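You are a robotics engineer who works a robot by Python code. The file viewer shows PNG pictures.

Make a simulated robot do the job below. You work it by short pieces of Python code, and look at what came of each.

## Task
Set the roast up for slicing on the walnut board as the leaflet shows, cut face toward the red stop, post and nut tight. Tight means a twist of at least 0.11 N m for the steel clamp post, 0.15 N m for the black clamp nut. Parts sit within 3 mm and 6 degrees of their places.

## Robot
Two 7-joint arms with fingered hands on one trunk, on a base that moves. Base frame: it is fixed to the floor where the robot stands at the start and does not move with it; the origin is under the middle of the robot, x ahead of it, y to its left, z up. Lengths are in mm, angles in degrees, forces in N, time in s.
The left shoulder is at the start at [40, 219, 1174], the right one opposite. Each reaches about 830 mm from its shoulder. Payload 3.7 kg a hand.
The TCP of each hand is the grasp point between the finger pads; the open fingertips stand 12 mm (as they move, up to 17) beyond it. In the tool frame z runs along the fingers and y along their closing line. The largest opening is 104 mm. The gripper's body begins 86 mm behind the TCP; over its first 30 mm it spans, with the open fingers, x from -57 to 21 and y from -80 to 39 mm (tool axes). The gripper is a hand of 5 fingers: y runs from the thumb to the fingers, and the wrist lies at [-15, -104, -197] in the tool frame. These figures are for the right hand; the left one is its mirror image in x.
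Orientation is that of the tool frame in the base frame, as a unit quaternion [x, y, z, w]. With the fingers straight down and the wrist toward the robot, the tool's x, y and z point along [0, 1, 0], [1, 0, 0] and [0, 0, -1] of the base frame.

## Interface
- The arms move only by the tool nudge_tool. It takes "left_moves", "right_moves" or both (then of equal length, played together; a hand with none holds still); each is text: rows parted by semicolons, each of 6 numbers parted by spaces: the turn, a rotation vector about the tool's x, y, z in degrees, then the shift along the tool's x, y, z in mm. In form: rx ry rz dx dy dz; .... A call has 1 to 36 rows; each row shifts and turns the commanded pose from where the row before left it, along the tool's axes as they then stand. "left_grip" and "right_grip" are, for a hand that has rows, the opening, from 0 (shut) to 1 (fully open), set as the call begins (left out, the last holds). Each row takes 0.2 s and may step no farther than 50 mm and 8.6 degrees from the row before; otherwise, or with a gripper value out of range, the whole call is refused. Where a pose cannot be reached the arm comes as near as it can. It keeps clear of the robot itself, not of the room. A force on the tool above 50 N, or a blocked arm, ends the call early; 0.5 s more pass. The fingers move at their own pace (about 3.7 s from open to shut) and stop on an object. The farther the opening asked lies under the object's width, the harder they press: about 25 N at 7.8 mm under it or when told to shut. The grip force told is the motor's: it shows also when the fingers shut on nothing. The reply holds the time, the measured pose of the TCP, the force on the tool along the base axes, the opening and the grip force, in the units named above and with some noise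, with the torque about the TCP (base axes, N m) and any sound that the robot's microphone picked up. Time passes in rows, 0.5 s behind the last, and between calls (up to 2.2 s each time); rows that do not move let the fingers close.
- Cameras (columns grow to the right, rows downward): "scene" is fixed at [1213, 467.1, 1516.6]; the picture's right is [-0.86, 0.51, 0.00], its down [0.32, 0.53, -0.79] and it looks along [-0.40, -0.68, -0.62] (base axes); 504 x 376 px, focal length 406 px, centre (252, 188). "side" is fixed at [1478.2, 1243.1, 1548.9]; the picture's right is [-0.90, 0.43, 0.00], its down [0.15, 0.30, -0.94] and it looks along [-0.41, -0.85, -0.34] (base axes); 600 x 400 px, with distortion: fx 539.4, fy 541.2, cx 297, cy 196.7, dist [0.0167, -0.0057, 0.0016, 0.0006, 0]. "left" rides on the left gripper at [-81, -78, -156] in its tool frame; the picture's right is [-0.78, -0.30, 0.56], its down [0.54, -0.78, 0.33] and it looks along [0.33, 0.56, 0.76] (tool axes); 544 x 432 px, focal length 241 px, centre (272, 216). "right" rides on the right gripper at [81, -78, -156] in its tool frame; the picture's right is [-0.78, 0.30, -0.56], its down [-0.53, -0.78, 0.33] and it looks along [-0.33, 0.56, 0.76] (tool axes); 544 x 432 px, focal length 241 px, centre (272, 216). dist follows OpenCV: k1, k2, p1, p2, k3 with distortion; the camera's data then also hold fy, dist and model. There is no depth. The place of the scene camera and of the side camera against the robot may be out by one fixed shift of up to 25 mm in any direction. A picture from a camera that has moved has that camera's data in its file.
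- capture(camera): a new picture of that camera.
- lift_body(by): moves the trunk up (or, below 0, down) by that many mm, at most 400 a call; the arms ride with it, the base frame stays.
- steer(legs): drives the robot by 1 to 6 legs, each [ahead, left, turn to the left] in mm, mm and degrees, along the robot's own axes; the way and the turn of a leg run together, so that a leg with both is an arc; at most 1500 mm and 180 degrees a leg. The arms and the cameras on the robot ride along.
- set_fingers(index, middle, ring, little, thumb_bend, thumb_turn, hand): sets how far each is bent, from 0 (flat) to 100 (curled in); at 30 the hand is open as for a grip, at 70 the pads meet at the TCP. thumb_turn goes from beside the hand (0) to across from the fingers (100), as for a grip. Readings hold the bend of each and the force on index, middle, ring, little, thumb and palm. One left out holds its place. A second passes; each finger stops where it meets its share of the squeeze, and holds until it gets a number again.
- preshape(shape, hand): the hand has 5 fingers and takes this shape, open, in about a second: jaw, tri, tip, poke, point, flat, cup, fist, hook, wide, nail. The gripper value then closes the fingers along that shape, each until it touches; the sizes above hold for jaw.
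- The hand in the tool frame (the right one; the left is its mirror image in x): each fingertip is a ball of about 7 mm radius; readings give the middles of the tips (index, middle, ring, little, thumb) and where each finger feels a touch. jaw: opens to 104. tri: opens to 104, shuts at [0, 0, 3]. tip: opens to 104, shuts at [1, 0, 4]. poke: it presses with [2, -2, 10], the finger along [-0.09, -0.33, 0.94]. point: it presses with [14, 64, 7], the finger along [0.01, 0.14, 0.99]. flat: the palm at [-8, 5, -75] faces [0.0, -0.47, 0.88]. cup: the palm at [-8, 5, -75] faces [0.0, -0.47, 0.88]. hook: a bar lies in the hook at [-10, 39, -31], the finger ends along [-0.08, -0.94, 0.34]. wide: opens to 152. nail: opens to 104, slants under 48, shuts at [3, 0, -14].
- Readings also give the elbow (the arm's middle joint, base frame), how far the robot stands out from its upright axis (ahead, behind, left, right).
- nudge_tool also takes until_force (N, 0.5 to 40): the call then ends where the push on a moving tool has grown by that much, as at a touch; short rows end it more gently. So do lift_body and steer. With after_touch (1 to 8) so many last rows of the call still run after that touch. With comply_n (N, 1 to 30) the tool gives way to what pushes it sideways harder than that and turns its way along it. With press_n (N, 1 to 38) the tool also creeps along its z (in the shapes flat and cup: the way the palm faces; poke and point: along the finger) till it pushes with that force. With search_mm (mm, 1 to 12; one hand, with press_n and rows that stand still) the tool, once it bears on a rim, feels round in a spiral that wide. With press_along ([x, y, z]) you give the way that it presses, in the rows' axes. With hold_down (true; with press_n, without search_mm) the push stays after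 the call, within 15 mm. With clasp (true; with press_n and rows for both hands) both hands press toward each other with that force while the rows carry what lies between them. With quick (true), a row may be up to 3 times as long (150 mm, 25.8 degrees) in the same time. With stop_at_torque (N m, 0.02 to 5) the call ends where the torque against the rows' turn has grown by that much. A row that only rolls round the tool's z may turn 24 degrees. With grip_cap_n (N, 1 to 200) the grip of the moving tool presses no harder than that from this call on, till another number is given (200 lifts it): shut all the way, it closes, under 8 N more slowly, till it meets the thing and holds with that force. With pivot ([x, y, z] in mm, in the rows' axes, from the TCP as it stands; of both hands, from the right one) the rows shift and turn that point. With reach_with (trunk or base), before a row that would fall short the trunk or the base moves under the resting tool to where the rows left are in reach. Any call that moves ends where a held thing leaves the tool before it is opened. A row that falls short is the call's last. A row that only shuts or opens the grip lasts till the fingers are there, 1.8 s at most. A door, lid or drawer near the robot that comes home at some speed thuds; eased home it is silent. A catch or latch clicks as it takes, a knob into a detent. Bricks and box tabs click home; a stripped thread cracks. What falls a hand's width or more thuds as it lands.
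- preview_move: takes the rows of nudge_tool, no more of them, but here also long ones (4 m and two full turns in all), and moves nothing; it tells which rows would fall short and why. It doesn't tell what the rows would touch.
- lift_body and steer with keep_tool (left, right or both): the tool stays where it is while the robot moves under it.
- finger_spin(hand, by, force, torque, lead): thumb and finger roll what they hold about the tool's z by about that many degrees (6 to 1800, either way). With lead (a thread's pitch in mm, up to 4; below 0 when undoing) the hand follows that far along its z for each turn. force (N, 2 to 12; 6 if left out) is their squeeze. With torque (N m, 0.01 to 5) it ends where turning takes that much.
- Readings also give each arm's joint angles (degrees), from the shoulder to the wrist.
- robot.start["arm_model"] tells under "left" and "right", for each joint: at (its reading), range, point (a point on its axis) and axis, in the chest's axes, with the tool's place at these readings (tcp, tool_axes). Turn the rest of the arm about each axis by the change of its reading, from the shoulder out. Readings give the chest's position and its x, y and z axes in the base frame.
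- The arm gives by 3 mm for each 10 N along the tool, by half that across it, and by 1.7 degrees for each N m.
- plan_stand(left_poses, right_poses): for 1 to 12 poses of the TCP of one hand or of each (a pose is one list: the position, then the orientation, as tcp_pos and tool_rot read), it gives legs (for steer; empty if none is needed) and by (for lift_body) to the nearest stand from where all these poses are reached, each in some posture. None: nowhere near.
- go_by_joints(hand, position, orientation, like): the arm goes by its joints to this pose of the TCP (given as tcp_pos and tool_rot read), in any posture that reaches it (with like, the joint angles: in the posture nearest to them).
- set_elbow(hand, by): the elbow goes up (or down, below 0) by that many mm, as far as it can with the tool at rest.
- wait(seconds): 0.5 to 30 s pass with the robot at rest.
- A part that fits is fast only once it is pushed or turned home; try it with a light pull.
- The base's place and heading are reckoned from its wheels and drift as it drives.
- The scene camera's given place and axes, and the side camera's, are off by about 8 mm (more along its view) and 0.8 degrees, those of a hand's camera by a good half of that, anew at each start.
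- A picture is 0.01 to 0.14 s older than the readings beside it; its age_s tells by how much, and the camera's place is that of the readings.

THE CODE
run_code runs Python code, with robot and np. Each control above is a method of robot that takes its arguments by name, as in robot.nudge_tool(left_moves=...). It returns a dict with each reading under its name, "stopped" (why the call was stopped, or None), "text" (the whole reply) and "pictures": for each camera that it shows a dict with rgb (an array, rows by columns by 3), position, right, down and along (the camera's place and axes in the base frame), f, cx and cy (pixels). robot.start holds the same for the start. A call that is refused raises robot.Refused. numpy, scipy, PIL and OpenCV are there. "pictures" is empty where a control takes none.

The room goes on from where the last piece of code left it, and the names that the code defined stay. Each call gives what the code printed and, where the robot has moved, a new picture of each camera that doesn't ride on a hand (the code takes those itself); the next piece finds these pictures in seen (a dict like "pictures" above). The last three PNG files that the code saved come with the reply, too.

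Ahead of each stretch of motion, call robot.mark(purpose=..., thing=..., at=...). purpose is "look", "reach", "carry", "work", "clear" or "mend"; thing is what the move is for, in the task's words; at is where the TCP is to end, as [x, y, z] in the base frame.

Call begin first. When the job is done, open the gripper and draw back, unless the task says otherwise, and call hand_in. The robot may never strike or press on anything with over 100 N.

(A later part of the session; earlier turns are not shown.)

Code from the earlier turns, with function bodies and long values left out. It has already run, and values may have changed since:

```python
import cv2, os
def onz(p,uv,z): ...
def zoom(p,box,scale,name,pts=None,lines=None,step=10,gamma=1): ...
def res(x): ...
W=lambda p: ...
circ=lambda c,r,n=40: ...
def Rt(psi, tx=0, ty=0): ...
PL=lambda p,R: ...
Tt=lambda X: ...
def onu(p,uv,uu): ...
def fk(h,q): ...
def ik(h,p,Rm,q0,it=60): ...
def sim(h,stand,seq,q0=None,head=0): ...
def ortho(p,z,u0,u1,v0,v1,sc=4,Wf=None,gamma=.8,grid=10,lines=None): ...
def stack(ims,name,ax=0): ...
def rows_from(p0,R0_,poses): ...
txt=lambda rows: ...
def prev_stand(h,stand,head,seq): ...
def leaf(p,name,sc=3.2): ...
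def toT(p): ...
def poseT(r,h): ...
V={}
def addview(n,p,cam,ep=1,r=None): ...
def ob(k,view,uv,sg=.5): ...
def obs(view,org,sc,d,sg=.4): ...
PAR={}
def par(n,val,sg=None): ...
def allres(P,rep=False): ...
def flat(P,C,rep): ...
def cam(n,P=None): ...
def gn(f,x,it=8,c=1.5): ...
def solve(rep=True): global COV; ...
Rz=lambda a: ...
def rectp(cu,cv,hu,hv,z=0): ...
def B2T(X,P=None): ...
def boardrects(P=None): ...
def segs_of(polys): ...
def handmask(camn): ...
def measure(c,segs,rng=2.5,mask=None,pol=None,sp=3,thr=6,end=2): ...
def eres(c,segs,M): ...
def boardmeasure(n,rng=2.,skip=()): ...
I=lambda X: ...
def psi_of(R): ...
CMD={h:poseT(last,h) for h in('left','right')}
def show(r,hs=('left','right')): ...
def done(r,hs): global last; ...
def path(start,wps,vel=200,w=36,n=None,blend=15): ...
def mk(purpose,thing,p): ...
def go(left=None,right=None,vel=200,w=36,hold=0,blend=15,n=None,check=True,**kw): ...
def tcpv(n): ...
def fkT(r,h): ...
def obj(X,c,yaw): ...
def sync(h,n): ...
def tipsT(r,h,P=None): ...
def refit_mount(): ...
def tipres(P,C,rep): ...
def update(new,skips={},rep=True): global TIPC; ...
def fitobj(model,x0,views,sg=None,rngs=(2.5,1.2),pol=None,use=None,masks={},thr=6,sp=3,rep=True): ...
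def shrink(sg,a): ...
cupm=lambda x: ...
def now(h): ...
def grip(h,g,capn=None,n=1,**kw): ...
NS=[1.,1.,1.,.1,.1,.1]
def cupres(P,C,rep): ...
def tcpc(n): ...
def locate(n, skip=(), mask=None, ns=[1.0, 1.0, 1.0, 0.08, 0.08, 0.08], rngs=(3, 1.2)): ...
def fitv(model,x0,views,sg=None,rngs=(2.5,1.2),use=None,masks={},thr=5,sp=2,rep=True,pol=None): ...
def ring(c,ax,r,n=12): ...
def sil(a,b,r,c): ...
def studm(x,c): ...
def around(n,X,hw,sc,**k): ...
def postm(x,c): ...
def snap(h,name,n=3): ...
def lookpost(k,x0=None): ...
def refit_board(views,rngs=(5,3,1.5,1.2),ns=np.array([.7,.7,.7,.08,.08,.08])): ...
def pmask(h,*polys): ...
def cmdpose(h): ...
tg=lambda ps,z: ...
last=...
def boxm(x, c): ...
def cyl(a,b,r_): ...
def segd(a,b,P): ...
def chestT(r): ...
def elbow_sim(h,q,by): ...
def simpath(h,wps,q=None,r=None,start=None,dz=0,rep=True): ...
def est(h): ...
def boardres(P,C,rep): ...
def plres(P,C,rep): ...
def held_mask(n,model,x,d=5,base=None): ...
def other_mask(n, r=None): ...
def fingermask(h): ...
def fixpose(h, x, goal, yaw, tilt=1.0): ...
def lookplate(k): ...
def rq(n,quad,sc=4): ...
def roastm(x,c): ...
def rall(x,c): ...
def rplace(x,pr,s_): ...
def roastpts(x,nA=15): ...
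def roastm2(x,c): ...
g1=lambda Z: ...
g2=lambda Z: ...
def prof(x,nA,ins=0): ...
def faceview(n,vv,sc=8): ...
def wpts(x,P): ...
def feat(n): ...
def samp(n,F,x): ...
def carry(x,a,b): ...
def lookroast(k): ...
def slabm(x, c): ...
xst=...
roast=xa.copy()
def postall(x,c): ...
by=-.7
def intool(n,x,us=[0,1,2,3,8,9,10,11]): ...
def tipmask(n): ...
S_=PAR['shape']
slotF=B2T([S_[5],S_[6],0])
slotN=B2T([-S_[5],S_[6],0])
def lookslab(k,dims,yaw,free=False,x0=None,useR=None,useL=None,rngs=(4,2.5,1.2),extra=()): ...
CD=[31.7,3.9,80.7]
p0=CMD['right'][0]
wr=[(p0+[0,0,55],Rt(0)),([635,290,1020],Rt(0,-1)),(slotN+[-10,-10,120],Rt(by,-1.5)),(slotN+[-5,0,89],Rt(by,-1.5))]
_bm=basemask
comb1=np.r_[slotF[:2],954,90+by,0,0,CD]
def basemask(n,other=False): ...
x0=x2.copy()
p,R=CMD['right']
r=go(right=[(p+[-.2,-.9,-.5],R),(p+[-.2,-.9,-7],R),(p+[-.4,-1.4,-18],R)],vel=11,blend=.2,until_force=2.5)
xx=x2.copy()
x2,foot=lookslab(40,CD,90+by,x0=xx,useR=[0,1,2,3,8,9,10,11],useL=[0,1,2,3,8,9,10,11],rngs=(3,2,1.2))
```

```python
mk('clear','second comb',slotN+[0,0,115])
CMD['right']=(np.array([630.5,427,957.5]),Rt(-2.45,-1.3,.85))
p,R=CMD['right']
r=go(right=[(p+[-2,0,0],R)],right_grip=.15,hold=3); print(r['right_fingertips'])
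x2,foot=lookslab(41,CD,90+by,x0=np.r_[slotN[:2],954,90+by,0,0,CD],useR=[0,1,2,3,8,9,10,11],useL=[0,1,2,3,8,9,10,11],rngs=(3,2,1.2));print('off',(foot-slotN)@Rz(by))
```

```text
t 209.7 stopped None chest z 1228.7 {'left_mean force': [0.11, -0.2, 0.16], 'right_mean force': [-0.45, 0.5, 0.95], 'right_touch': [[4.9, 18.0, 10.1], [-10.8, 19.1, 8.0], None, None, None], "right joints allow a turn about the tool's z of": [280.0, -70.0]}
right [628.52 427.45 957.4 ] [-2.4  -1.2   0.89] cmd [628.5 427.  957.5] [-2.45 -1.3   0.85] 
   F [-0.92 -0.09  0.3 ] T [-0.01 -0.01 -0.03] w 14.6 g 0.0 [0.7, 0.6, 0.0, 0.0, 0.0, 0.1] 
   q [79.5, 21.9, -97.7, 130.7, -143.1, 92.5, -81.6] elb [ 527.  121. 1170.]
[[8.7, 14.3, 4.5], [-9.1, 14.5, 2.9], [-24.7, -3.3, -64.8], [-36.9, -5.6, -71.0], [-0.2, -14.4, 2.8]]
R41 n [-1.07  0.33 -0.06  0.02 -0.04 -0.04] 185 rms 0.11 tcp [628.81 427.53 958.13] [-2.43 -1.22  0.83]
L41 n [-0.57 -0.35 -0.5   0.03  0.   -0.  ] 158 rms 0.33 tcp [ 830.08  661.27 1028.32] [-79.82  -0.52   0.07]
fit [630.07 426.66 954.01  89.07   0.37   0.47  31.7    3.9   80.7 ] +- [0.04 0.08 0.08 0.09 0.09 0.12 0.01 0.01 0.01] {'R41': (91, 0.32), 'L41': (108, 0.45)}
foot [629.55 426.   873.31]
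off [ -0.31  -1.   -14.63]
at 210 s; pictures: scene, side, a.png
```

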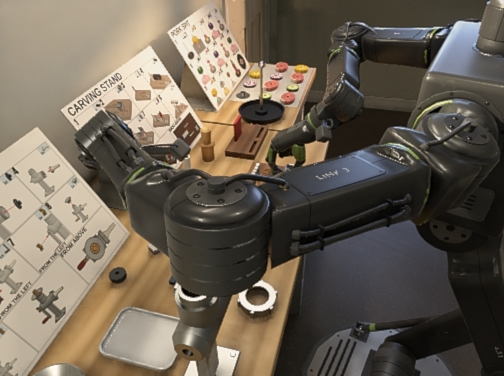

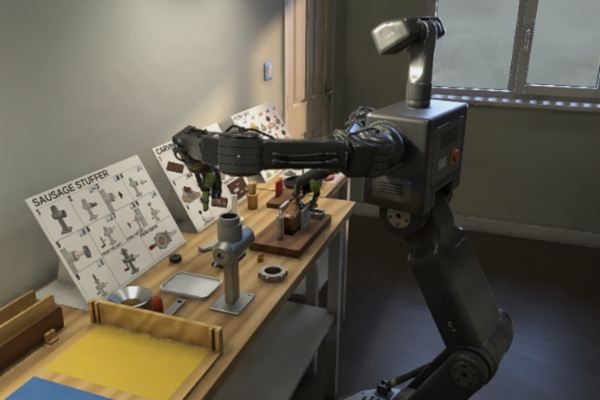

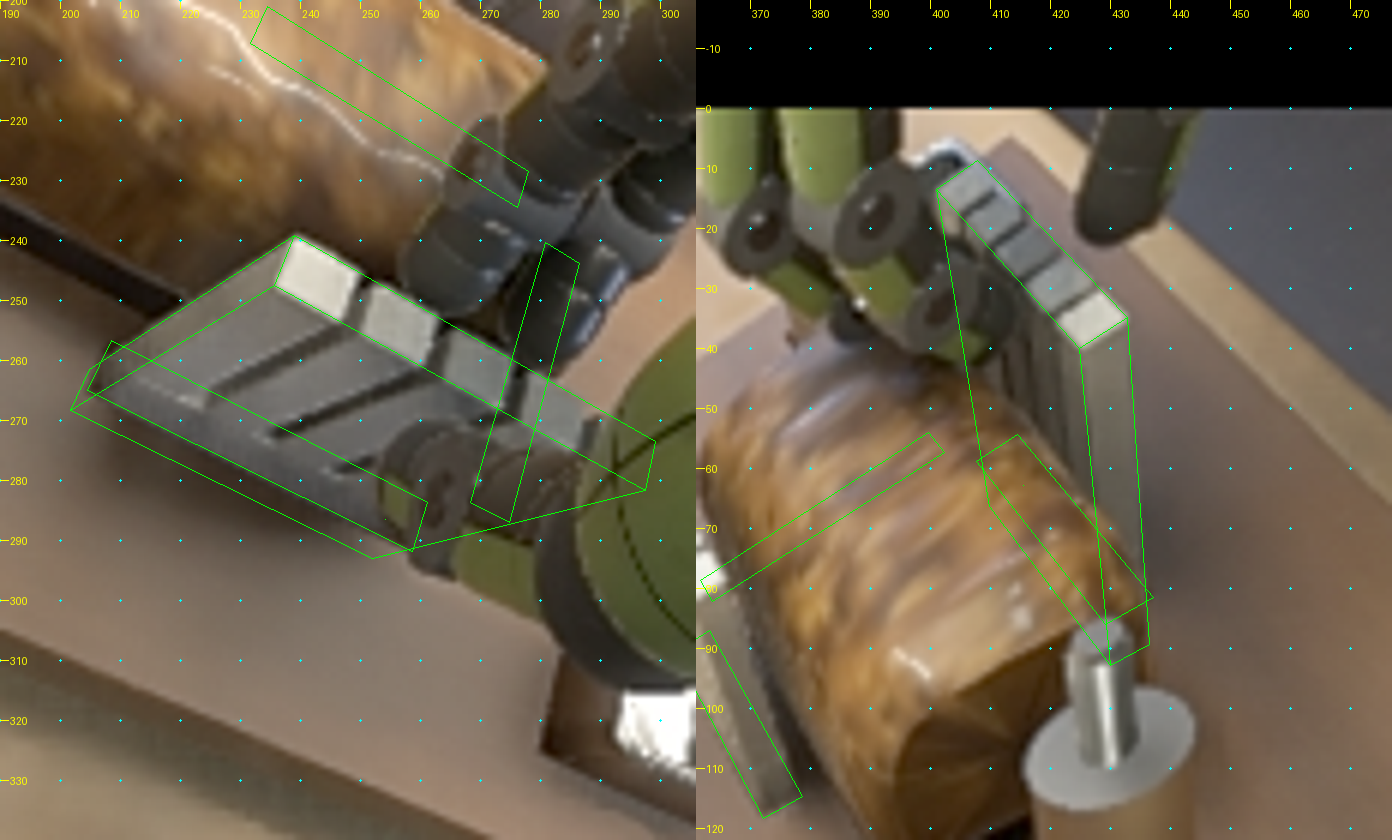

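```python
slotS=B2T([0,S_[9],0]);print(slotS)
for ty in(0,12,-12,-20):
    print(ty,Rt(-90,0,ty).apply([-15,-104,-197]))
    simpath('right',[(CMD['right'][0]+[0,0,50],Rt(0)),([830,162,990],Rt(0,0,ty)),([831,162,935],Rt(0,0,ty)),([830,162,1000],Rt(0,0,ty)),([730,270,1020],Rt(-60,0,ty)),(slotS+[0,-12,120],Rt(-90.7,-2,ty)),(slotS+[0,0,78],Rt(-90.7,-2,ty)),(slotS+[0,0,56],Rt(-90.7,-2,ty))])
```

```text
[666.49 380.48 887.94]
0 [-15. 104. 197.]
[ 628.  427. 1008.] e 0.0 [  85.   23.  -91.  132. -132.   93.  -86.] elb [ 530.  119. 1204.] axis dist upper/fore/hand/cam [666. 433. 384. 326.] jm 12
[830 162 990] e 0.3 [  85.   43.  -90.   83. -112.   53. -147.] elb [ 454.   38. 1210.] axis dist upper/fore/hand/cam [669. 460. 398. 351.] jm 13
[831 162 935] e 0.0 [  80.   41.  -92.   80. -116.   47. -146.] elb [ 457.   43. 1186.] axis dist upper/fore/hand/cam [669. 674. 664. 577.] jm 25
[ 830  162 1000] e 0.0 [  86.   43.  -90.   83. -111.   54. -148.] elb [ 454.   37. 1214.] axis dist upper/fore/hand/cam [669. 675. 664. 578.] jm 24
[ 730  270 1020] e 0.2 [  88.   27.  -90.  105. -124.  109.  -62.] elb [ 517.   99. 1219.] axis dist upper/fore/hand/cam [669. 493. 493. 465.] jm 6
[ 666.  368. 1008.] e 0.0 [  99.    5. -105.   98.  -91.  113.  -13.] elb [ 568.  209. 1275.] axis dist upper/fore/hand/cam [643. 371. 371. 371.] jm 2
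[666. 380. 966.] e 0.0 [  95.    2. -108.   95.  -94.  110.  -12.] elb [ 575.  224. 1249.] axis dist upper/fore/hand/cam [626. 343. 343. 343.] jm 2
[666. 380. 944.] e 0.0 [  92.    1. -110.   94.  -96.  108.  -11.] elb [ 576.  227. 1237.] axis dist upper/fore/hand/cam [620. 335. 335. 335.] jm 5
12 [-55.63 104.   189.58]
[ 628.  427. 1008.] e 0.0 [  85.   23.  -91.  132. -132.   93.  -86.] elb [ 530.  119. 1204.] axis dist upper/fore/hand/cam [666. 433. 384. 326.] jm 12
[830 162 990] e 0.0 [  82.   45.  -86.   78.  -98.   48. -156.] elb [ 443.   31. 1198.] axis dist upper/fore/hand/cam [669. 461. 398. 353.] jm 13
[831 162 935] e 0.0 [  77.   43.  -88.   75. -100.   42. -157.] elb [ 446.   37. 1175.] axis dist upper/fore/hand/cam [669. 714. 666. 612.] jm 15
[ 830  162 1000] e 0.0 [  83.   45.  -86.   78.  -97.   49. -156.] elb [ 442.   30. 1202.] axis dist upper/fore/hand/cam [669. 714. 665. 613.] jm 15
[ 730  270 1020] e 0.2 [  86.   33.  -89.  114. -131.  103.  -54.] elb [ 494.   73. 1210.] axis dist upper/fore/hand/cam [669. 510. 510. 481.] jm 12
[ 666.  368. 1008.] e 0.0 [  98.    6. -104.  107.  -99.  113.   -2.] elb [ 566.  201. 1270.] axis dist upper/fore/hand/cam [647. 370. 370. 370.] jm 2
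[666. 380. 966.] e 0.0 [  94.    3. -108.  104. -103.  110.    0.] elb [ 573.  216. 1244.] axis dist upper/fore/hand/cam [630. 343. 343. 343.] jm 2
[666. 380. 944.] e 0.0 [  91.    3. -110.  103. -105.  109.    1.] elb [ 574.  219. 1231.] axis dist upper/fore/hand/cam [625. 336. 336. 336.] jm 5
-12 [ 26.29 104.   195.81]
[ 628.  427. 1008.] e 0.0 [  85.   23.  -91.  132. -132.   93.  -86.] elb [ 530.  119. 1204.] axis dist upper/fore/hand/cam [666. 433. 384. 326.] jm 12
[830 162 990] e 0.3 [  88.   39.  -95.   86. -124.   60. -141.] elb [ 469.   49. 1219.] axis dist upper/fore/hand/cam [669. 458. 398. 350.] jm 13
[831 162 935] e 0.0 [  82.   38.  -96.   83. -129.   55. -138.] elb [ 473.   55. 1193.] axis dist upper/fore/hand/cam [669. 634. 634. 545.] jm 31
[ 830  162 1000] e 0.0 [  89.   40.  -94.   86. -123.   61. -142.] elb [ 469.   49. 1223.] axis dist upper/fore/hand/cam [669. 634. 634. 546.] jm 30
[ 730  270 1020] e 0.0 [  91.   20.  -94.   95. -117.  113.  -69.] elb [ 538.  130. 1236.] axis dist upper/fore/hand/cam [668. 475. 475. 451.] jm 2
[ 666.  368. 1008.] e 0.0 [ 101.    2. -108.   87.  -82.  113.  -25.] elb [ 571.  226. 1283.] axis dist upper/fore/hand/cam [634. 372. 372. 372.] jm 2
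[666. 380. 966.] e 0.0 [  96.   -1. -111.   84.  -85.  110.  -24.] elb [ 577.  241. 1257.] axis dist upper/fore/hand/cam [615. 345. 345. 345.] jm 2
[666. 380. 944.] e 0.0 [  94.   -2. -113.   83.  -87.  108.  -24.] elb [ 579.  244. 1244.] axis dist upper/fore/hand/cam [608. 337. 337. 337.] jm 5
-20 [ 53.28 104.   190.25]
[ 628.  427. 1008.] e 0.0 [  85.   23.  -91.  132. -132.   93.  -86.] elb [ 530.  119. 1204.] axis dist upper/fore/hand/cam [666. 433. 384. 326.] jm 12
[830 162 990] e 0.2 [  89.   37.  -98.   87. -130.   65. -138.] elb [ 481.   59. 1224.] axis dist upper/fore/hand/cam [669. 457. 398. 349.] jm 13
[831 162 935] e 0.0 [  84.   35. -100.   84. -135.   60. -135.] elb [ 485.   65. 1197.] axis dist upper/fore/hand/cam [669. 606. 606. 527.] jm 29
[ 830  162 1000] e 0.0 [  90.   37.  -97.   87. -129.   65. -139.] elb [ 480.   59. 1229.] axis dist upper/fore/hand/cam [669. 607. 607. 527.] jm 29
[ 730  270 1020] e 0.3 [  95.   15. -101.   87. -111.  113.  -73.] elb [ 550.  155. 1255.] axis dist upper/fore/hand/cam [664. 463. 463. 442.] jm 2
[ 666.  368. 1008.] e 0.0 [ 102.   -2. -113.   80.  -76.  113.  -34.] elb [ 573.  244. 1290.] axis dist upper/fore/hand/cam [624. 373. 373. 373.] jm 2
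[666. 380. 966.] e 0.0 [  98.   -5. -115.   77.  -78.  110.  -33.] elb [ 579.  259. 1263.] axis dist upper/fore/hand/cam [602. 346. 346. 346.] jm 2
[666. 380. 944.] e 0.0 [  95.   -5. -117.   75.  -79.  108.  -33.] elb [ 581.  262. 1249.] axis dist upper/fore/hand/cam [594. 339. 339. 339.] jm 5
at 210 s; pictures: none, as the robot has not moved
```

```python
mk('reach','red stop',[831,162,935])
CMD['right']=(np.array([628.7,427.3,957.6]),CMD['right'][1])
r=go(right=[(CMD['right'][0]+[0,0,45],Rt(-1)),([826,170,995],Rt(.2)),([831,161.9,975],Rt(.2)),([831,161.9,957],Rt(.2))],right_grip=.26,vel=180,blend=10)
snap('right','R42');par('n_R42',np.zeros(6),NS);x2=intool('R42',xst)
p,R=tcpc('R42');d=x2[:3]-R.apply([-.6,-.6,-2])-p;print(d)
assert np.linalg.norm(d[:2])<5 and -27<d[2]<-15
r=go(right=[(CMD['right'][0]+d*[.5,.5,1]+[0,0,.5],Rt(.2))],right_grip=.22,vel=50)
snap('right','R43');par('n_R43',np.zeros(6),NS);x2=intool('R43',xst)
p,R=tcpc('R43');d=x2[:3]-R.apply([-.6,-.6,-2])-p;print(d)
around('R43',x2[:3]-[0,0,15],65,7,lines=slabm(x2,cam('R43')),gamma=.7).save('a.png')
```

```text
t 213.3 stopped None chest z 1229.5 {"right joints allow a turn about the tool's z of": [120.0, -10.0]}
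right [830.83 161.72 954.3 ] [ 0.08  0.15 -0.06] cmd [831.  161.9 957. ] [0.2 0.  0. ] 
   F [0.13 0.71 0.  ] T [ 0.01 -0.02 -0.02] w 27.3 g 0.1 [0.0, 0.0, 0.0, 0.0, 0.0, 0.0] 
   q [81.8, 42.1, -90.8, 81.8, -115.2, 50.4, -145.8] elb [ 454.   37. 1193.]
fit [831.79 161.45 936.88  89.58  -0.07  -0.01  27.52   3.71  56.  ] +- [0.37 0.3  0.83 0.24 0.26 0.23 0.01 0.01 0.01] {'R42': (75, 0.23)}
in tool [-0.49 -1.43 18.4 ] yaw -0.5061873059406107
[ -0.82   0.14 -20.4 ]
t 214.6 stopped None chest z 1229.5 {"right joints allow a turn about the tool's z of": [110.0, -10.0]}
right [830.75 162.07 937.5 ] [ 0.08  0.15 -0.06] cmd [830.59 161.97 937.1 ] [0.2 0.  0. ] 
   F [0.92 0.23 0.8 ] T [-0.01 -0.02 -0.02] w 21.3 g 0.1 [0.1, 0.1, 0.0, 0.1, 0.0, 0.0] 
   q [80.0, 41.8, -91.3, 81.3, -116.7, 48.6, -145.0] elb [ 453.   41. 1185.]
fit [830.54 163.94 937.19  88.16   0.12   2.51  27.52   3.72  56.  ] +- [0.44 0.33 0.84 0.31 0.3  0.29 0.01 0.01 0.01] {'R43': (57, 0.25)}
in tool [1.96 1.19 1.66] yaw -1.9221004519329266
[ 1.78  2.56 -3.66]
at 215 s; pictures: scene, side, a.png
```

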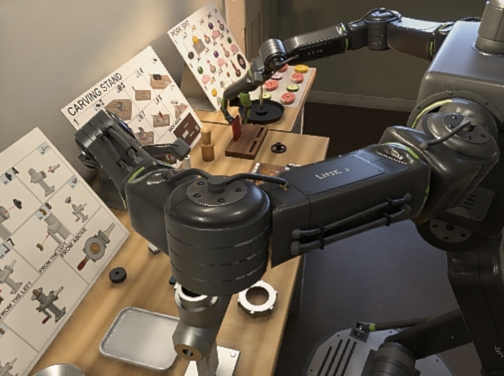

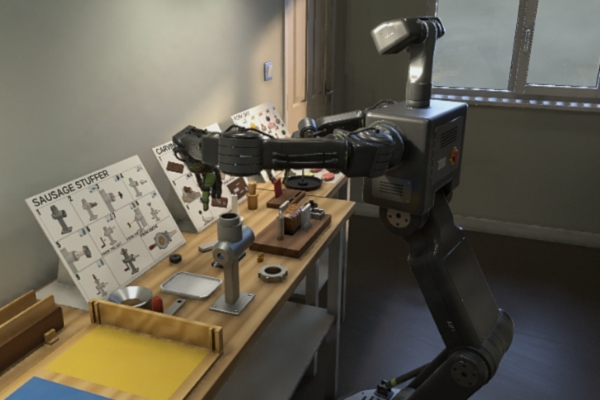

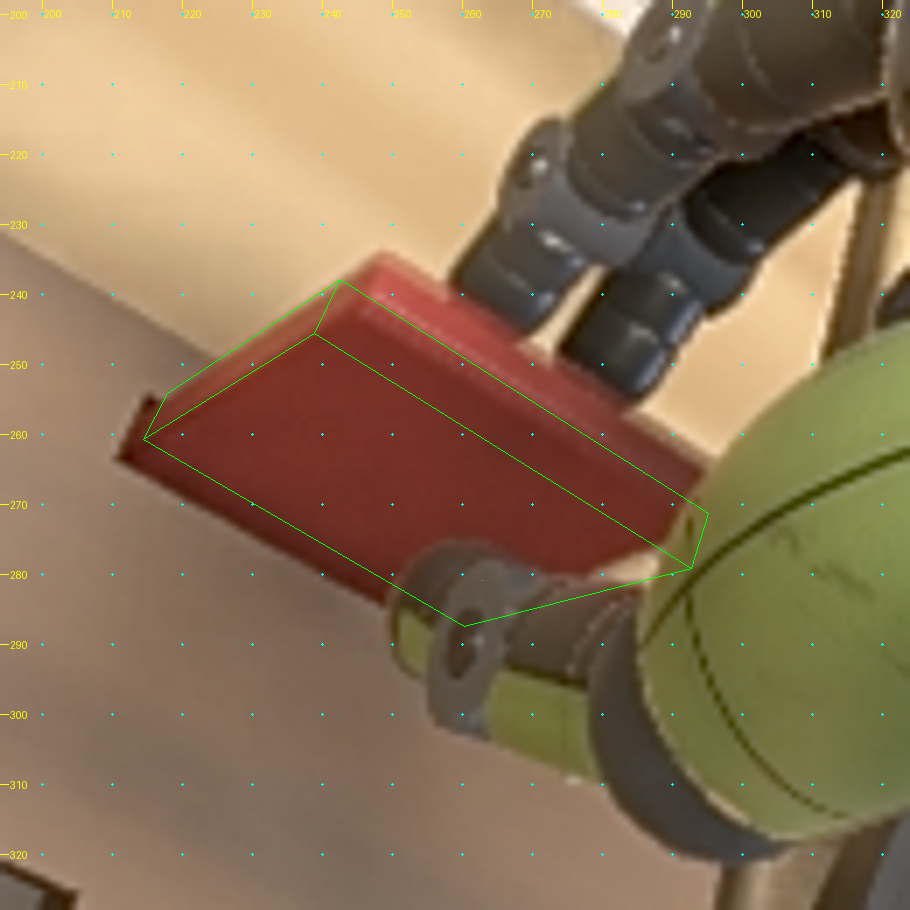

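```python
xx=xst.copy();q=onz(cam('R43'),(248.3,233.3),939);xx[:3]=q-[3.7,27.5,0]
x2=intool('R43',xx);p,R=tcpc('R43');d=x2[:3]-R.apply([-.6,-.6,-2])-p;print(p,d)
around('R43',x2[:3]-[0,0,15],65,7,lines=slabm(x2,cam('R43')),gamma=.7).save('a.png')
```

```text
fit [837.87 159.93 936.97  88.35   1.22   1.99  27.52   3.71  56.  ] +- [0.39 0.31 0.73 0.26 0.45 0.34 0.01 0.01 0.01] {'R43': (89, 0.3)}
in tool [-2.06  8.51  1.89] yaw -1.7254222467968598
[829.36 161.98 938.86] [ 9.11 -1.45 -3.89]
at 215 s; pictures: a.png
```

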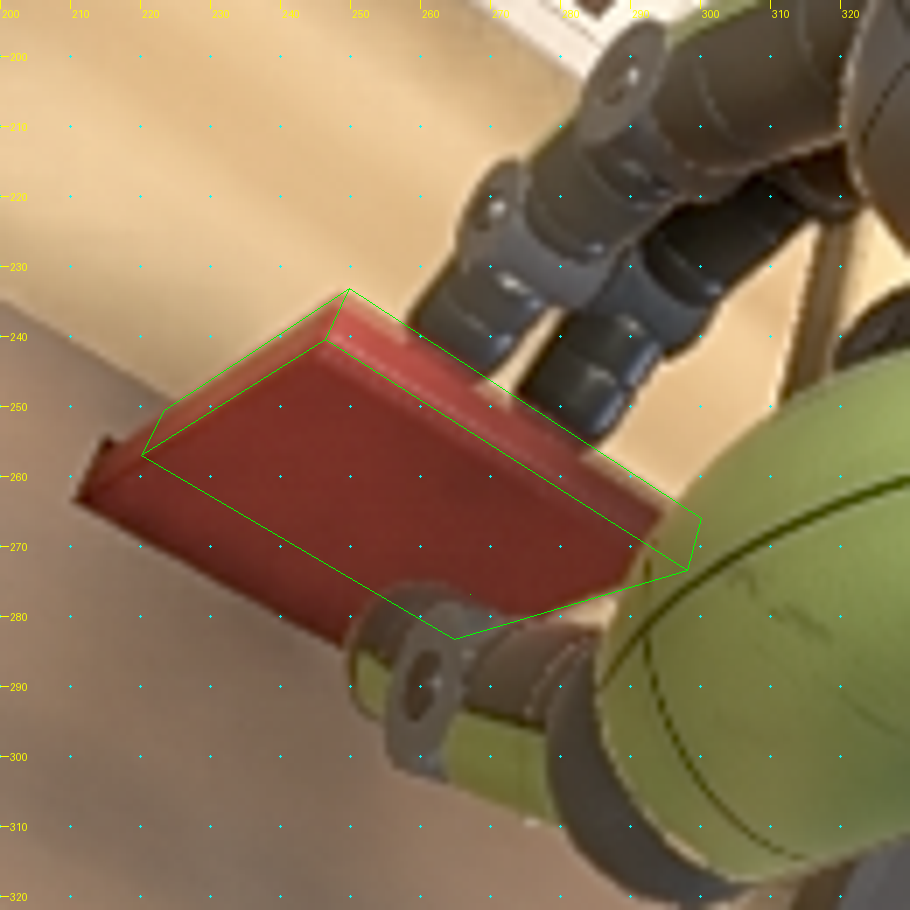

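```python
snap('left','L43');locate('L43',(1,2,3,5),basemask('L43'))
xx=xst.copy();xx[8]=60
rk=[PAR['p_'+k] for k in('rack3','rackc','rack2')]
stack([stack([around(n,xst[:3]-[0,0,25],(80,70),4,lines=list(slabm(xx,cam(n)))+[rk],gamma=.7,step=20) for n in('R42','R43')],None,1),stack([around(n,xst[:3]-[0,0,20],(40,36),8,lines=list(slabm(xx,cam(n)))+[rk],gamma=.7,pts=tipsT(last,'right')[[0,1,4]]) for n in('L41','L43')],None,1)],'a.png')
print(last['right_fingertips'])
```

```text
L43 n [-0.58 -0.37 -0.63  0.    0.   -0.02] 176 rms 0.34 tcp [ 830.    660.81 1028.49] [-79.8   -0.49   0.08]
[[9.4, 17.6, 3.6], [-8.3, 18.3, 4.1], [-25.2, -6.6, -56.2], [-37.0, -7.9, -62.0], [-0.1, -17.4, 3.1]]
at 215 s; pictures: a.png
```

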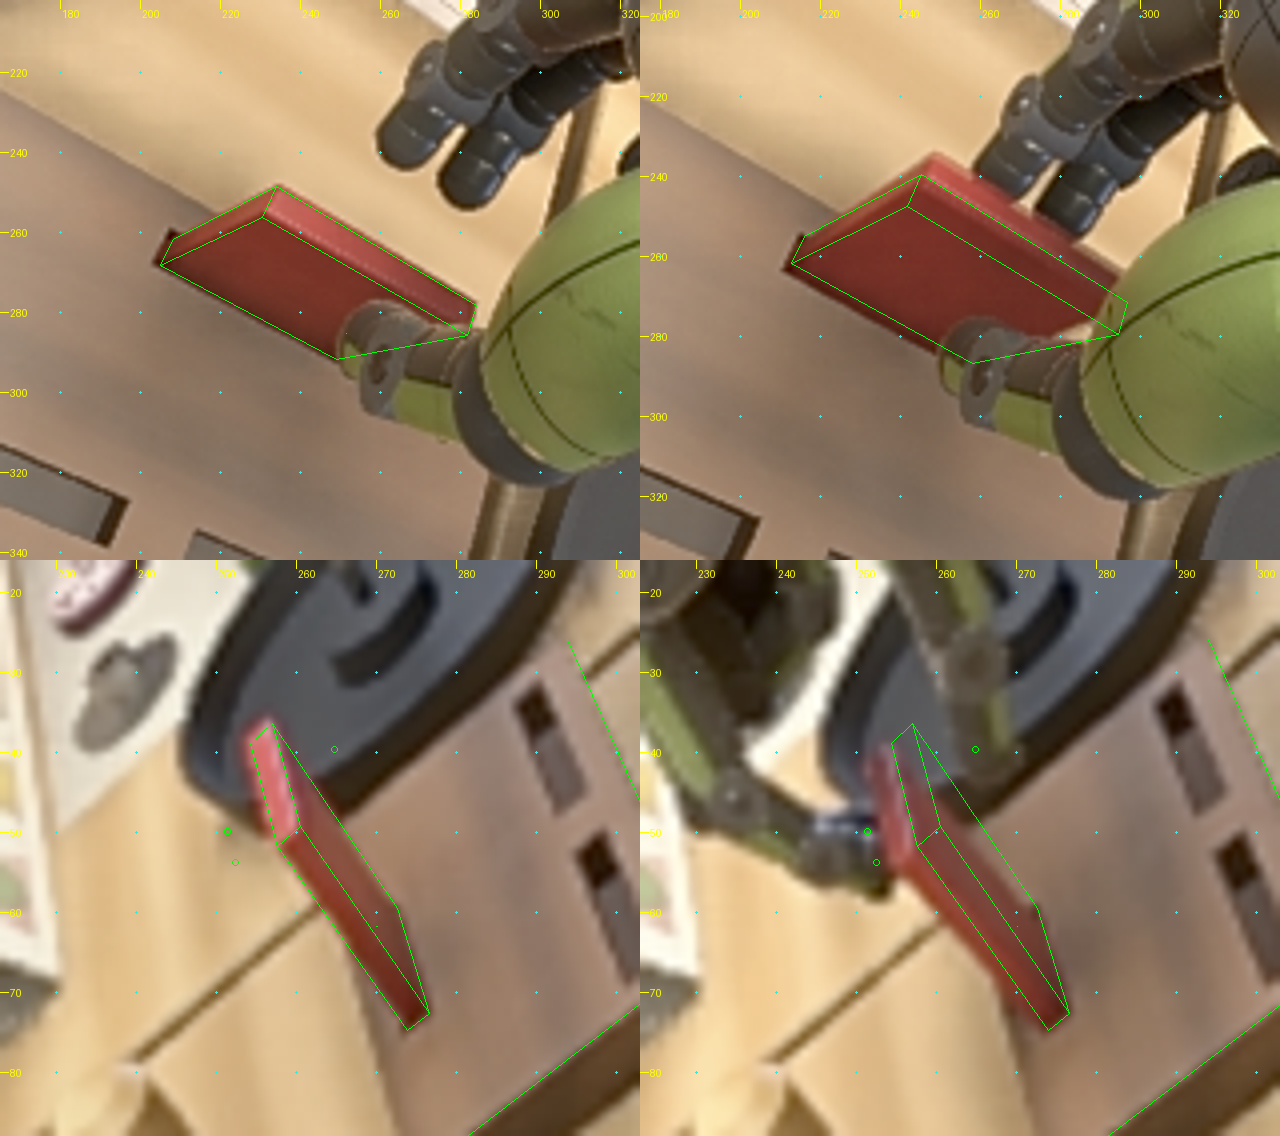

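```python
r=go(right=[(CMD['right'][0]+[1.2,0,-2.5],Rt(.2))],right_grip=0,grip_cap_n=12,hold=5); print(r['right_fingertips'])
snap('right','R44');par('n_R44',np.zeros(6),NS);snap('left','L44');locate('L44',(1,2,3,5),basemask('L44'))
p,R=tcpc('R44');xx=xst.copy();xx[0]=p[0]
x2=fitv(slabm,xx,['R44','L44'],sg=[3,3,1,2,5,3,.01,.01,.01],use={'R44':[0,1,2,3,8,9,10,11],'L44':[8,9,10,11]},rngs=(4,2,1.2),masks={'R44':tipmask('R44')});print(R.inv().apply(x2[:3]-p))
stack([around(n,x2[:3]-[0,0,20],55,6,lines=slabm(x2,cam(n)),gamma=.7) for n in('R44','L44')],'a.png',1)
```

```text
t 216.7 stopped None chest z 1229.5 {'left_mean force': [-0.2, -0.04, 0.13], 'right_mean force': [-0.17, -0.23, 0.11], 'right_touch': [[9.1, 4.6, 4.1], [-8.6, 3.9, 4.2], None, None, [0.1, -4.4, 2.8]], "right joints allow a turn about the tool's z of": [120.0, -10.0]}
right [829.55 162.26 935.1 ] [ 0.08  0.15 -0.06] cmd [831.79 161.97 934.6 ] [0.2 0.  0. ] 
   F [-0.43  0.42  0.5 ] T [ 0.01 -0.03 -0.02] w 2.2 g 11.5 [5.2, 5.9, 0.1, 0.0, 11.0, 0.0] 
   q [79.7, 41.7, -91.4, 80.9, -116.9, 48.3, -145.1] elb [ 453.   43. 1182.]
[[9.7, 8.1, 3.4], [-9.5, 8.8, 3.4], [-25.1, -6.6, -60.7], [-35.7, -7.6, -66.3], [0.0, -8.9, 2.8]]
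L44 n [-0.7   0.12 -0.2  -0.01 -0.01 -0.03] 179 rms 0.34 tcp [ 829.96  660.78 1028.65] [-79.81  -0.48   0.08]
fit [831.71 160.23 937.47  87.91   0.09   0.98  27.52   3.72  56.  ] +- [0.3  0.2  0.56 0.27 0.49 0.38 0.01 0.01 0.01] {'R44': (70, 0.29), 'L44': (30, 0.39)}
[-0.72  0.04 -3.47]
at 217 s; pictures: scene, side, a.png
```

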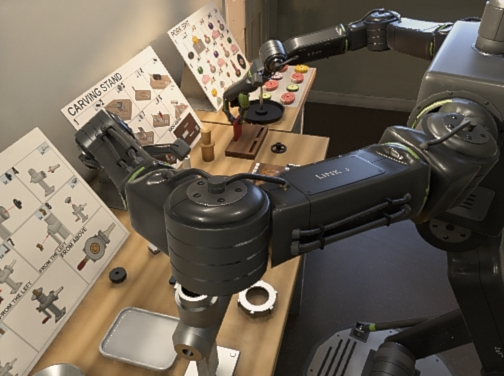

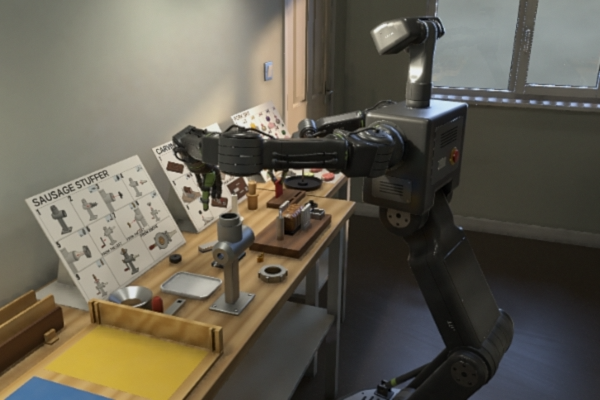

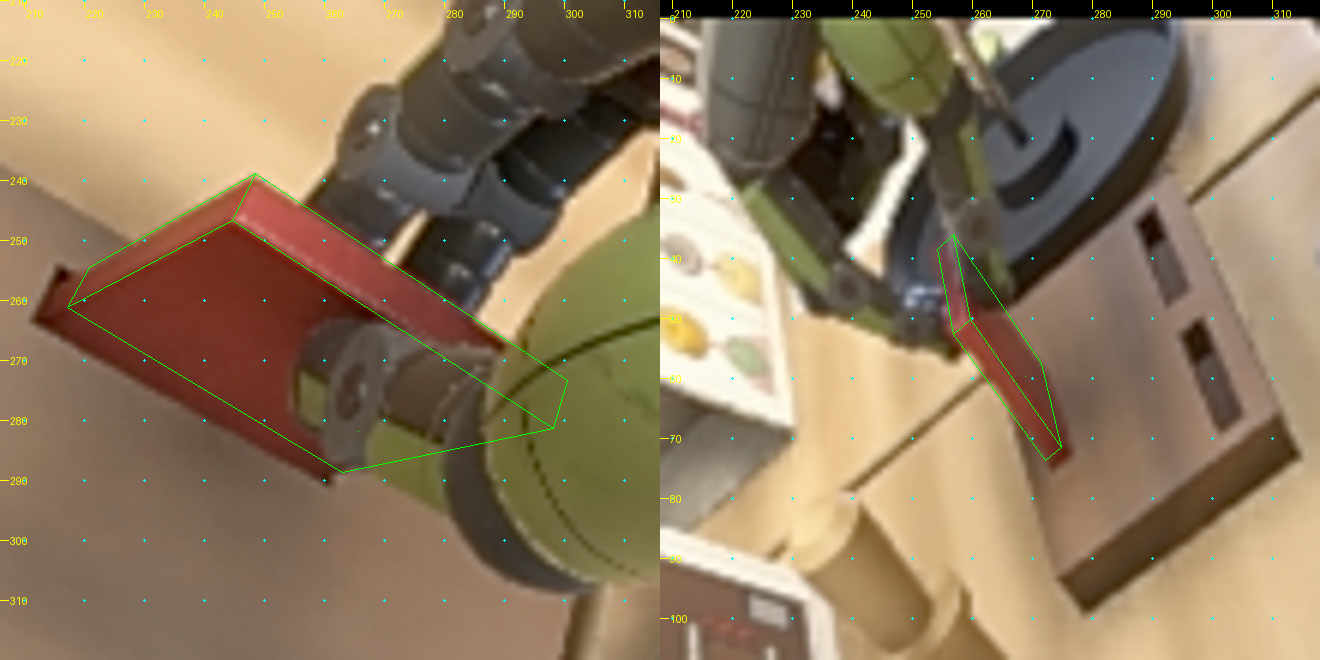

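```python
mk('carry','red stop',slotS+[0,0,58])
p0=CMD['right'][0]
wr=[(p0+[0,0,60],Rt(.2)),([730,270,1015],Rt(-55)),(slotS+[0,-14,115],Rt(-89,-1.5)),(slotS+[0,-4,90],Rt(-89,-1.5))]
r=go(right=wr,vel=120,blend=8); print(r['right_fingertips'])
comb2=np.r_[slotN[:2],954,90+by,0,0,CD]
def basemask(n,other=False): return held_mask(n,slabm,comb2,3,base=held_mask(n,slabm,comb1,3,base=_bm(n,other)))
SD=[27.4,3.7,73]
x2,foot=lookslab(45,SD,by,True,useL=[0,1,2,3,8,9,10,11]);print('off',(foot-slotS)@Rz(by))
zoom(cam('R45'),(0,0,544,432),2,'r.png',lines=boardrects(),step=50)
```

```text
t 221.0 stopped None chest z 1227.6 {'right_touch': [[8.9, 5.8, 4.3], [-9.2, 3.4, 4.1], None, None, [-0.1, -3.9, 3.4]], "right joints allow a turn about the tool's z of": [210.0, -140.0]}
right [664.56 377.68 978.6 ] [-88.63  -1.64  -0.07] cmd [666.49 376.48 977.94] [-89.   -1.5   0. ] 
   F [ 0.21 -0.07  0.8 ] T [-0.01  0.02  0.02] w 2.1 g 11.7 [5.3, 5.9, 0.0, 0.1, 11.2, 0.0] 
   q [99.2, 2.4, -109.6, 98.1, -91.5, 107.5, -12.3] elb [ 570.  220. 1271.]
[[7.3, 9.0, 4.2], [-9.5, 8.8, 3.4], [-24.7, -4.0, -65.3], [-37.3, -6.0, -70.1], [0.0, -8.9, 2.8]]
R45 n [-0.1   1.39  0.05 -0.03 -0.01 -0.03] 130 rms 0.36 tcp [664.61 376.54 978.65] [-88.68  -1.77  -0.01]
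L45 n [-0.39 -0.07  0.03  0.   -0.02 -0.  ] 153 rms 0.35 tcp [ 829.89  661.01 1028.33] [-79.84  -0.51   0.1 ]
fit [663.73 375.95 981.47  -0.21  -0.18  -1.02  27.49   3.65  73.6 ] +- [0.11 0.14 0.19 0.18 0.16 0.26 0.07 0.05 0.78] {'R45': (113, 0.28), 'L45': (92, 0.38)}
foot [663.97 377.25 907.86]
off [-2.48 -3.25 19.92]
at 221 s; pictures: scene, side, a.png, r.png
```

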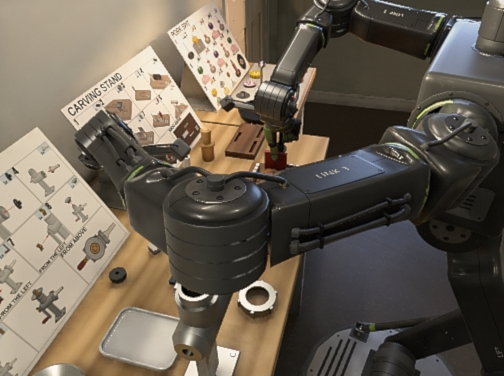

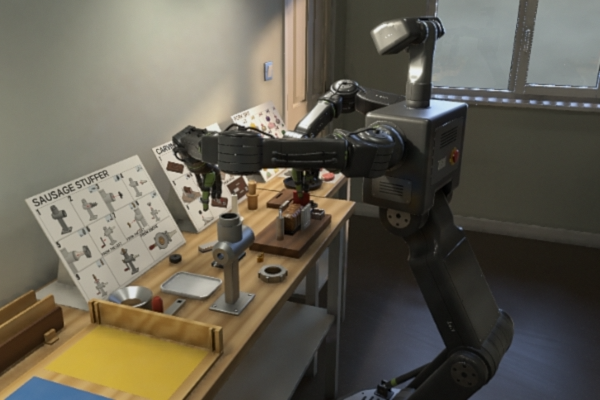

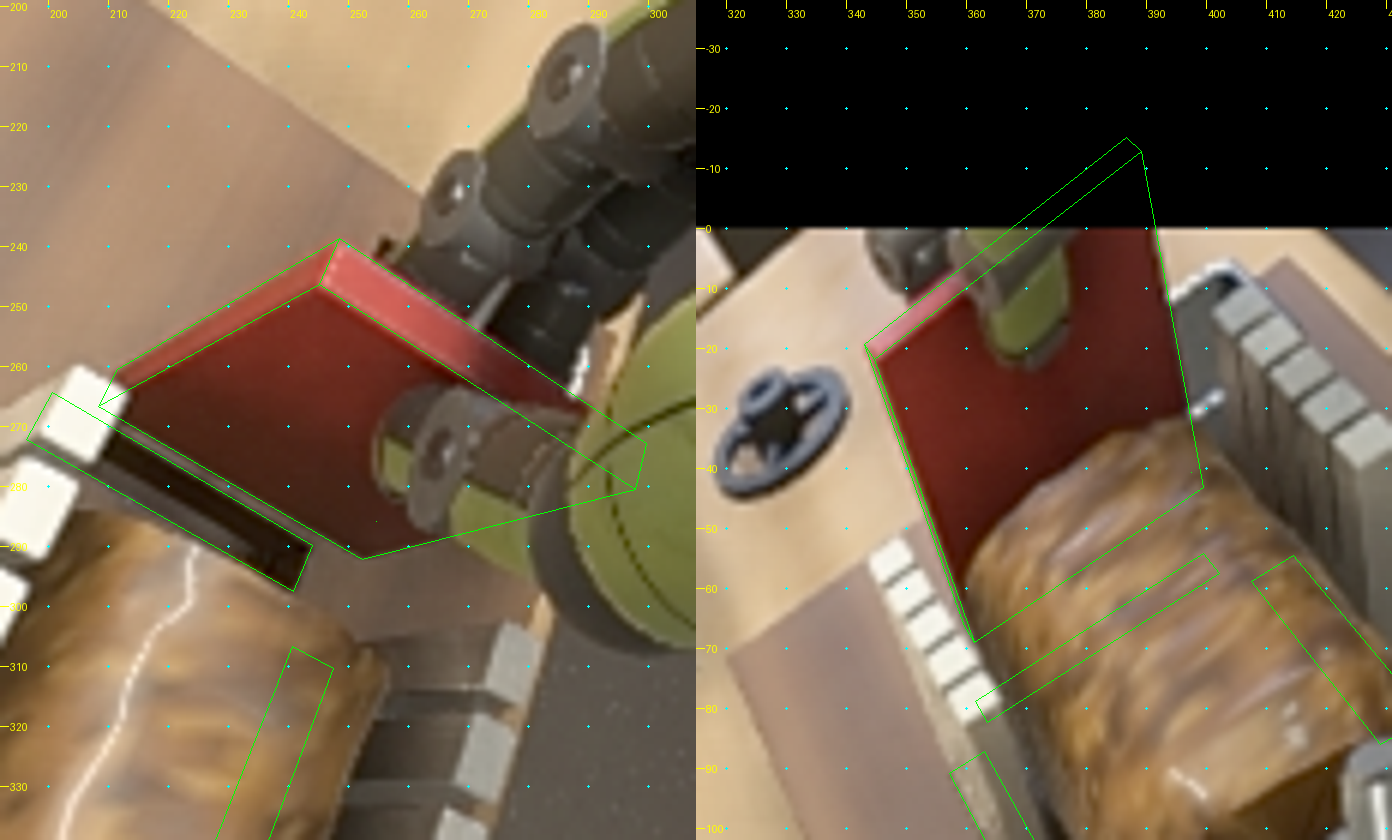

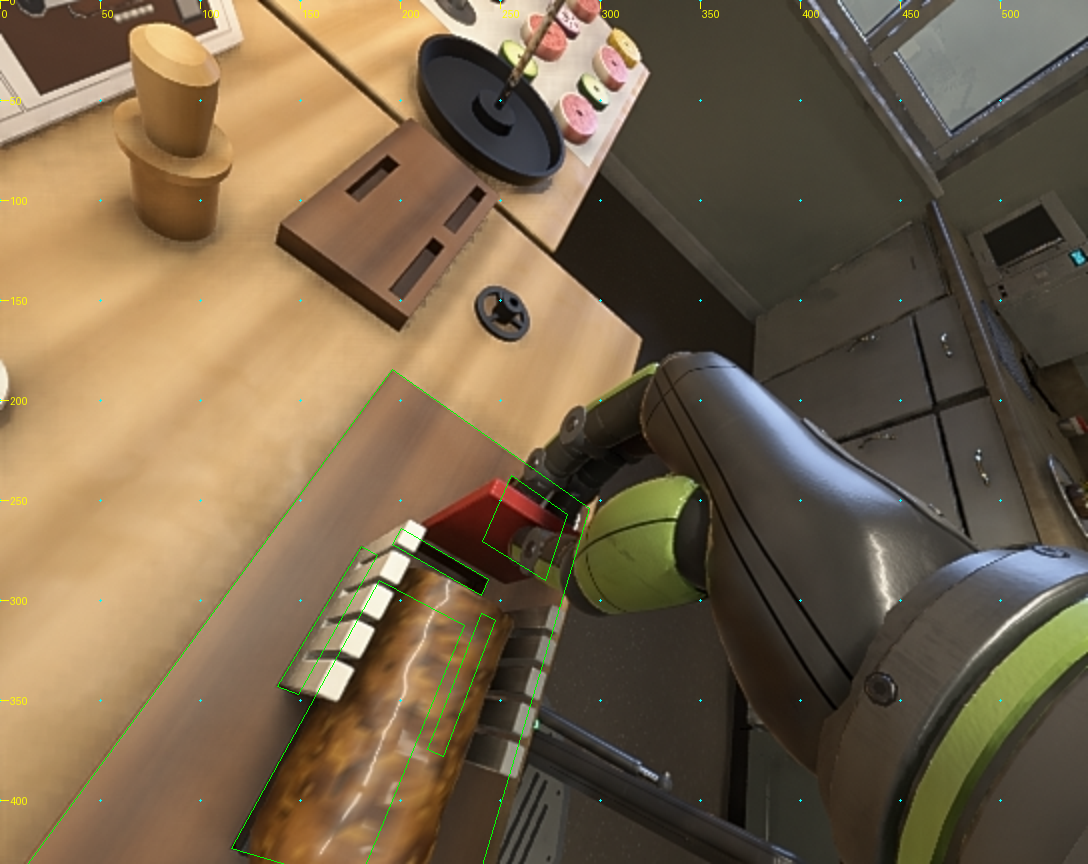

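```python
SD=[27.5,3.65,73.3]
p,R=fixpose('right',np.r_[foot,x2[3:6]],slotS+[0,0,4.5],by,tilt=.7);print(p,psi_of(R))
r=go(right=[(p,R)],vel=35,w=10)
def lookstop(k,x0):
    a,b='R%d'%k,'L%d'%k
    if a not in V: snap('right',a);snap('left',b);snap('side','D%d'%k)
    m=np.zeros((432,544),np.uint8);cv2.fillPoly(m,[np.array([(326,172),(544,172),(544,432),(290,432),(290,312),(252,290),(252,235),(280,200)])],1)
    for mod,xx,dd in((slabm,comb1,2),(slabm,comb2,2),(rall,roast,0),(slabm,x0,1)): m=held_mask(a,mod,xx,dd,base=m)
    locate(a,(1,5),m);locate(b,(1,5),held_mask(b,slabm,x0,base=basemask(b,True)))
    x2=fitv(slabm,x0,[a,b],sg=[3,3,1,3,4,4]+[.01]*3,use={b:[0,1,2,3,8,9,10,11],a:range(12) if x0[2]>961 else [0,1,2,3,8,9,10,11]},rngs=(3,2,1.2),masks={a:held_mask(a,slabm,comb1,1,base=tipmask(a)),b:held_mask(b,slabm,comb1,1,base=held_mask(b,rall,roast,0))})
    stack([around(n,x2[:3]-[0,0,38],(50,50),7,lines=list(slabm(x2,cam(n)))+boardrects()[4:5],gamma=.6) for n in(a,b)],'a.png',1)
    foot=x2[:3]-x2[8]*np.array([*np.radians(x2[4:6]),1]);print('off',(foot-slotS)@Rz(by));return x2,foot
x2,foot=lookstop(46,np.r_[slotS+[0,0,78],by,0,-.3,SD])
```

```text
[669.18 380.54 962.52] [-89.49  -2.21  -0.14]
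t 222.2 stopped None chest z 1227.8 {'right_touch': [[9.4, 4.1, 3.9], [-9.0, 3.9, 3.5], None, None, [0.6, -3.8, 2.7]], "right joints allow a turn about the tool's z of": [210.0, -140.0]}
right [667.42 379.78 962.7 ] [-89.14  -2.26  -0.05] cmd [669.18 380.54 962.52] [-89.49  -2.21  -0.14] 
   F [ 0.07 -0.07  0.2 ] T [ 0.01  0.03 -0.01] w 2.1 g 12.7 [5.4, 5.9, 0.0, 0.1, 11.2, 0.1] 
   q [100.0, -0.2, -113.7, 95.8, -90.0, 103.9, -12.0] elb [ 573.  231. 1279.]
R46 n [-0.29  0.5   0.35 -0.   -0.01 -0.01] 135 rms 0.37 tcp [667.94 379.24 963.31] [-89.27  -2.23   0.05]
L46 n [-0.3  -0.02  0.16  0.01 -0.02  0.  ] 150 rms 0.35 tcp [ 829.9   661.02 1028.16] [-79.82  -0.51   0.09]
fit [667.15 378.28 965.84   0.28  -0.84  -2.16  27.5    3.65  73.3 ] +- [0.08 0.13 0.15 0.2  0.18 0.14 0.01 0.01 0.01] {'R46': (89, 0.38), 'L46': (69, 0.38)}
off [1.72 0.58 4.6 ]
at 222 s; pictures: scene, side, a.png
```

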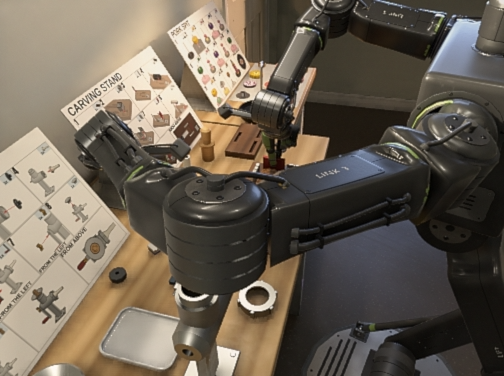

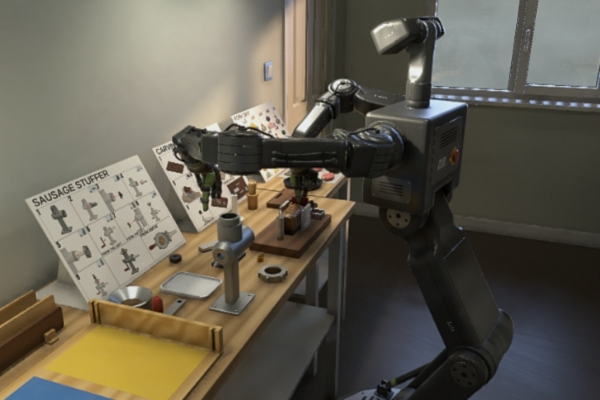

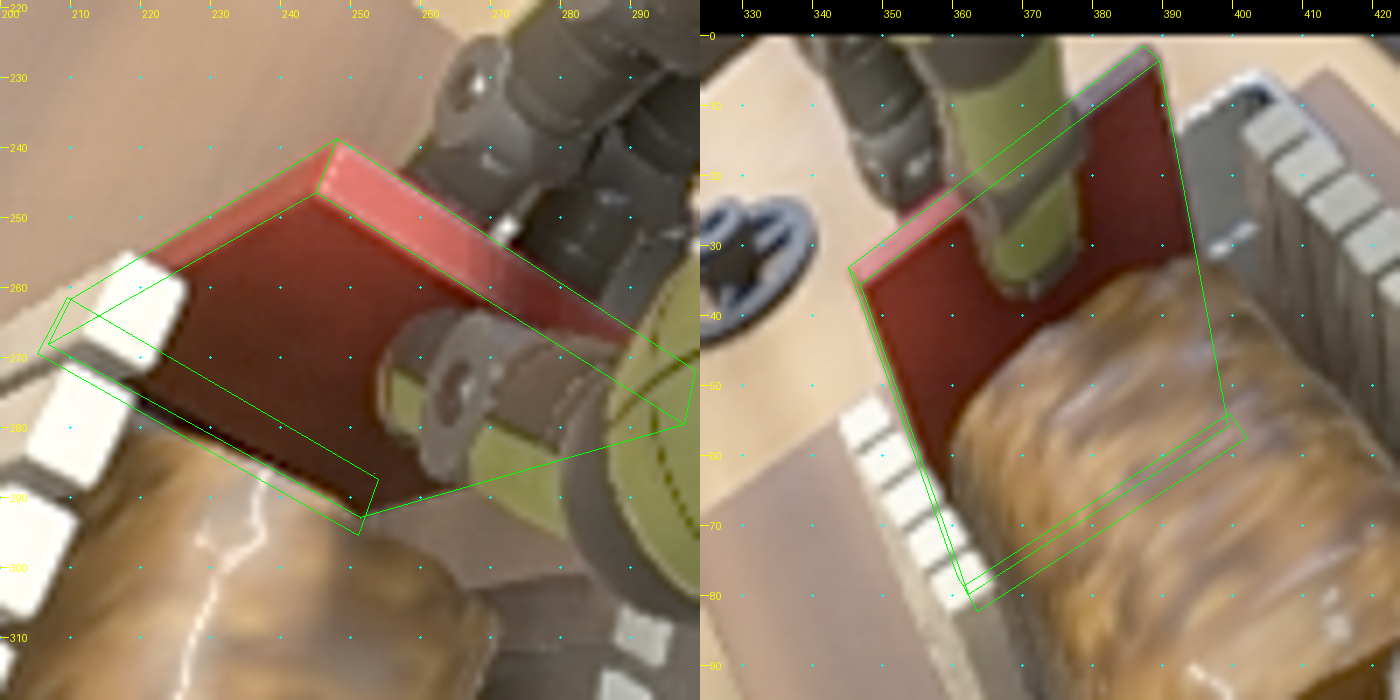

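```python
x45,f45=lookstop(45,np.r_[663.73,375.95,981.47,-.21,-.18,-1.02,SD])
xk=carry(x45,'R45','R46');fk_=xk[:3]-xk[8]*np.array([*np.radians(xk[4:6]),1]);print(xk,'off',(fk_-slotS)@Rz(by))
stack([zoom(cam(n),(205,232,275,300),10,'tmp.jpg',gamma=.5,pts=slabm(x_,cam(n)).reshape(-1,3)) for n,x_ in(('R45',x45),('R46',xk))],'a.png',1)
zoom(cam('R46'),(0,160,320,432),4,'r.png',lines=boardrects()[:1]+list(slabm(comb1,cam('R46')))[:4],step=50)
```

```text
R45 n [-0.12  1.16  0.4  -0.04 -0.01 -0.05] 148 rms 0.37 tcp [664.64 376.21 978.45] [-88.66  -1.75  -0.02]
L45 n [-0.39 -0.07  0.03  0.   -0.02 -0.  ] 153 rms 0.35 tcp [ 829.89  661.01 1028.33] [-79.84  -0.51   0.1 ]
fit [663.59 375.25 980.63  -0.25  -0.79  -2.83  27.5    3.65  73.3 ] +- [0.09 0.13 0.17 0.18 0.13 0.1  0.01 0.01 0.01] {'R45': (106, 0.32), 'L45': (84, 0.41)}
off [-1.88 -1.63 19.39]
[666.88 378.31 965.5   -0.86  -0.89  -2.34  27.5    3.65  73.3 ] off [1.51 0.86 4.26]
at 222 s; pictures: a.png, r.png
```

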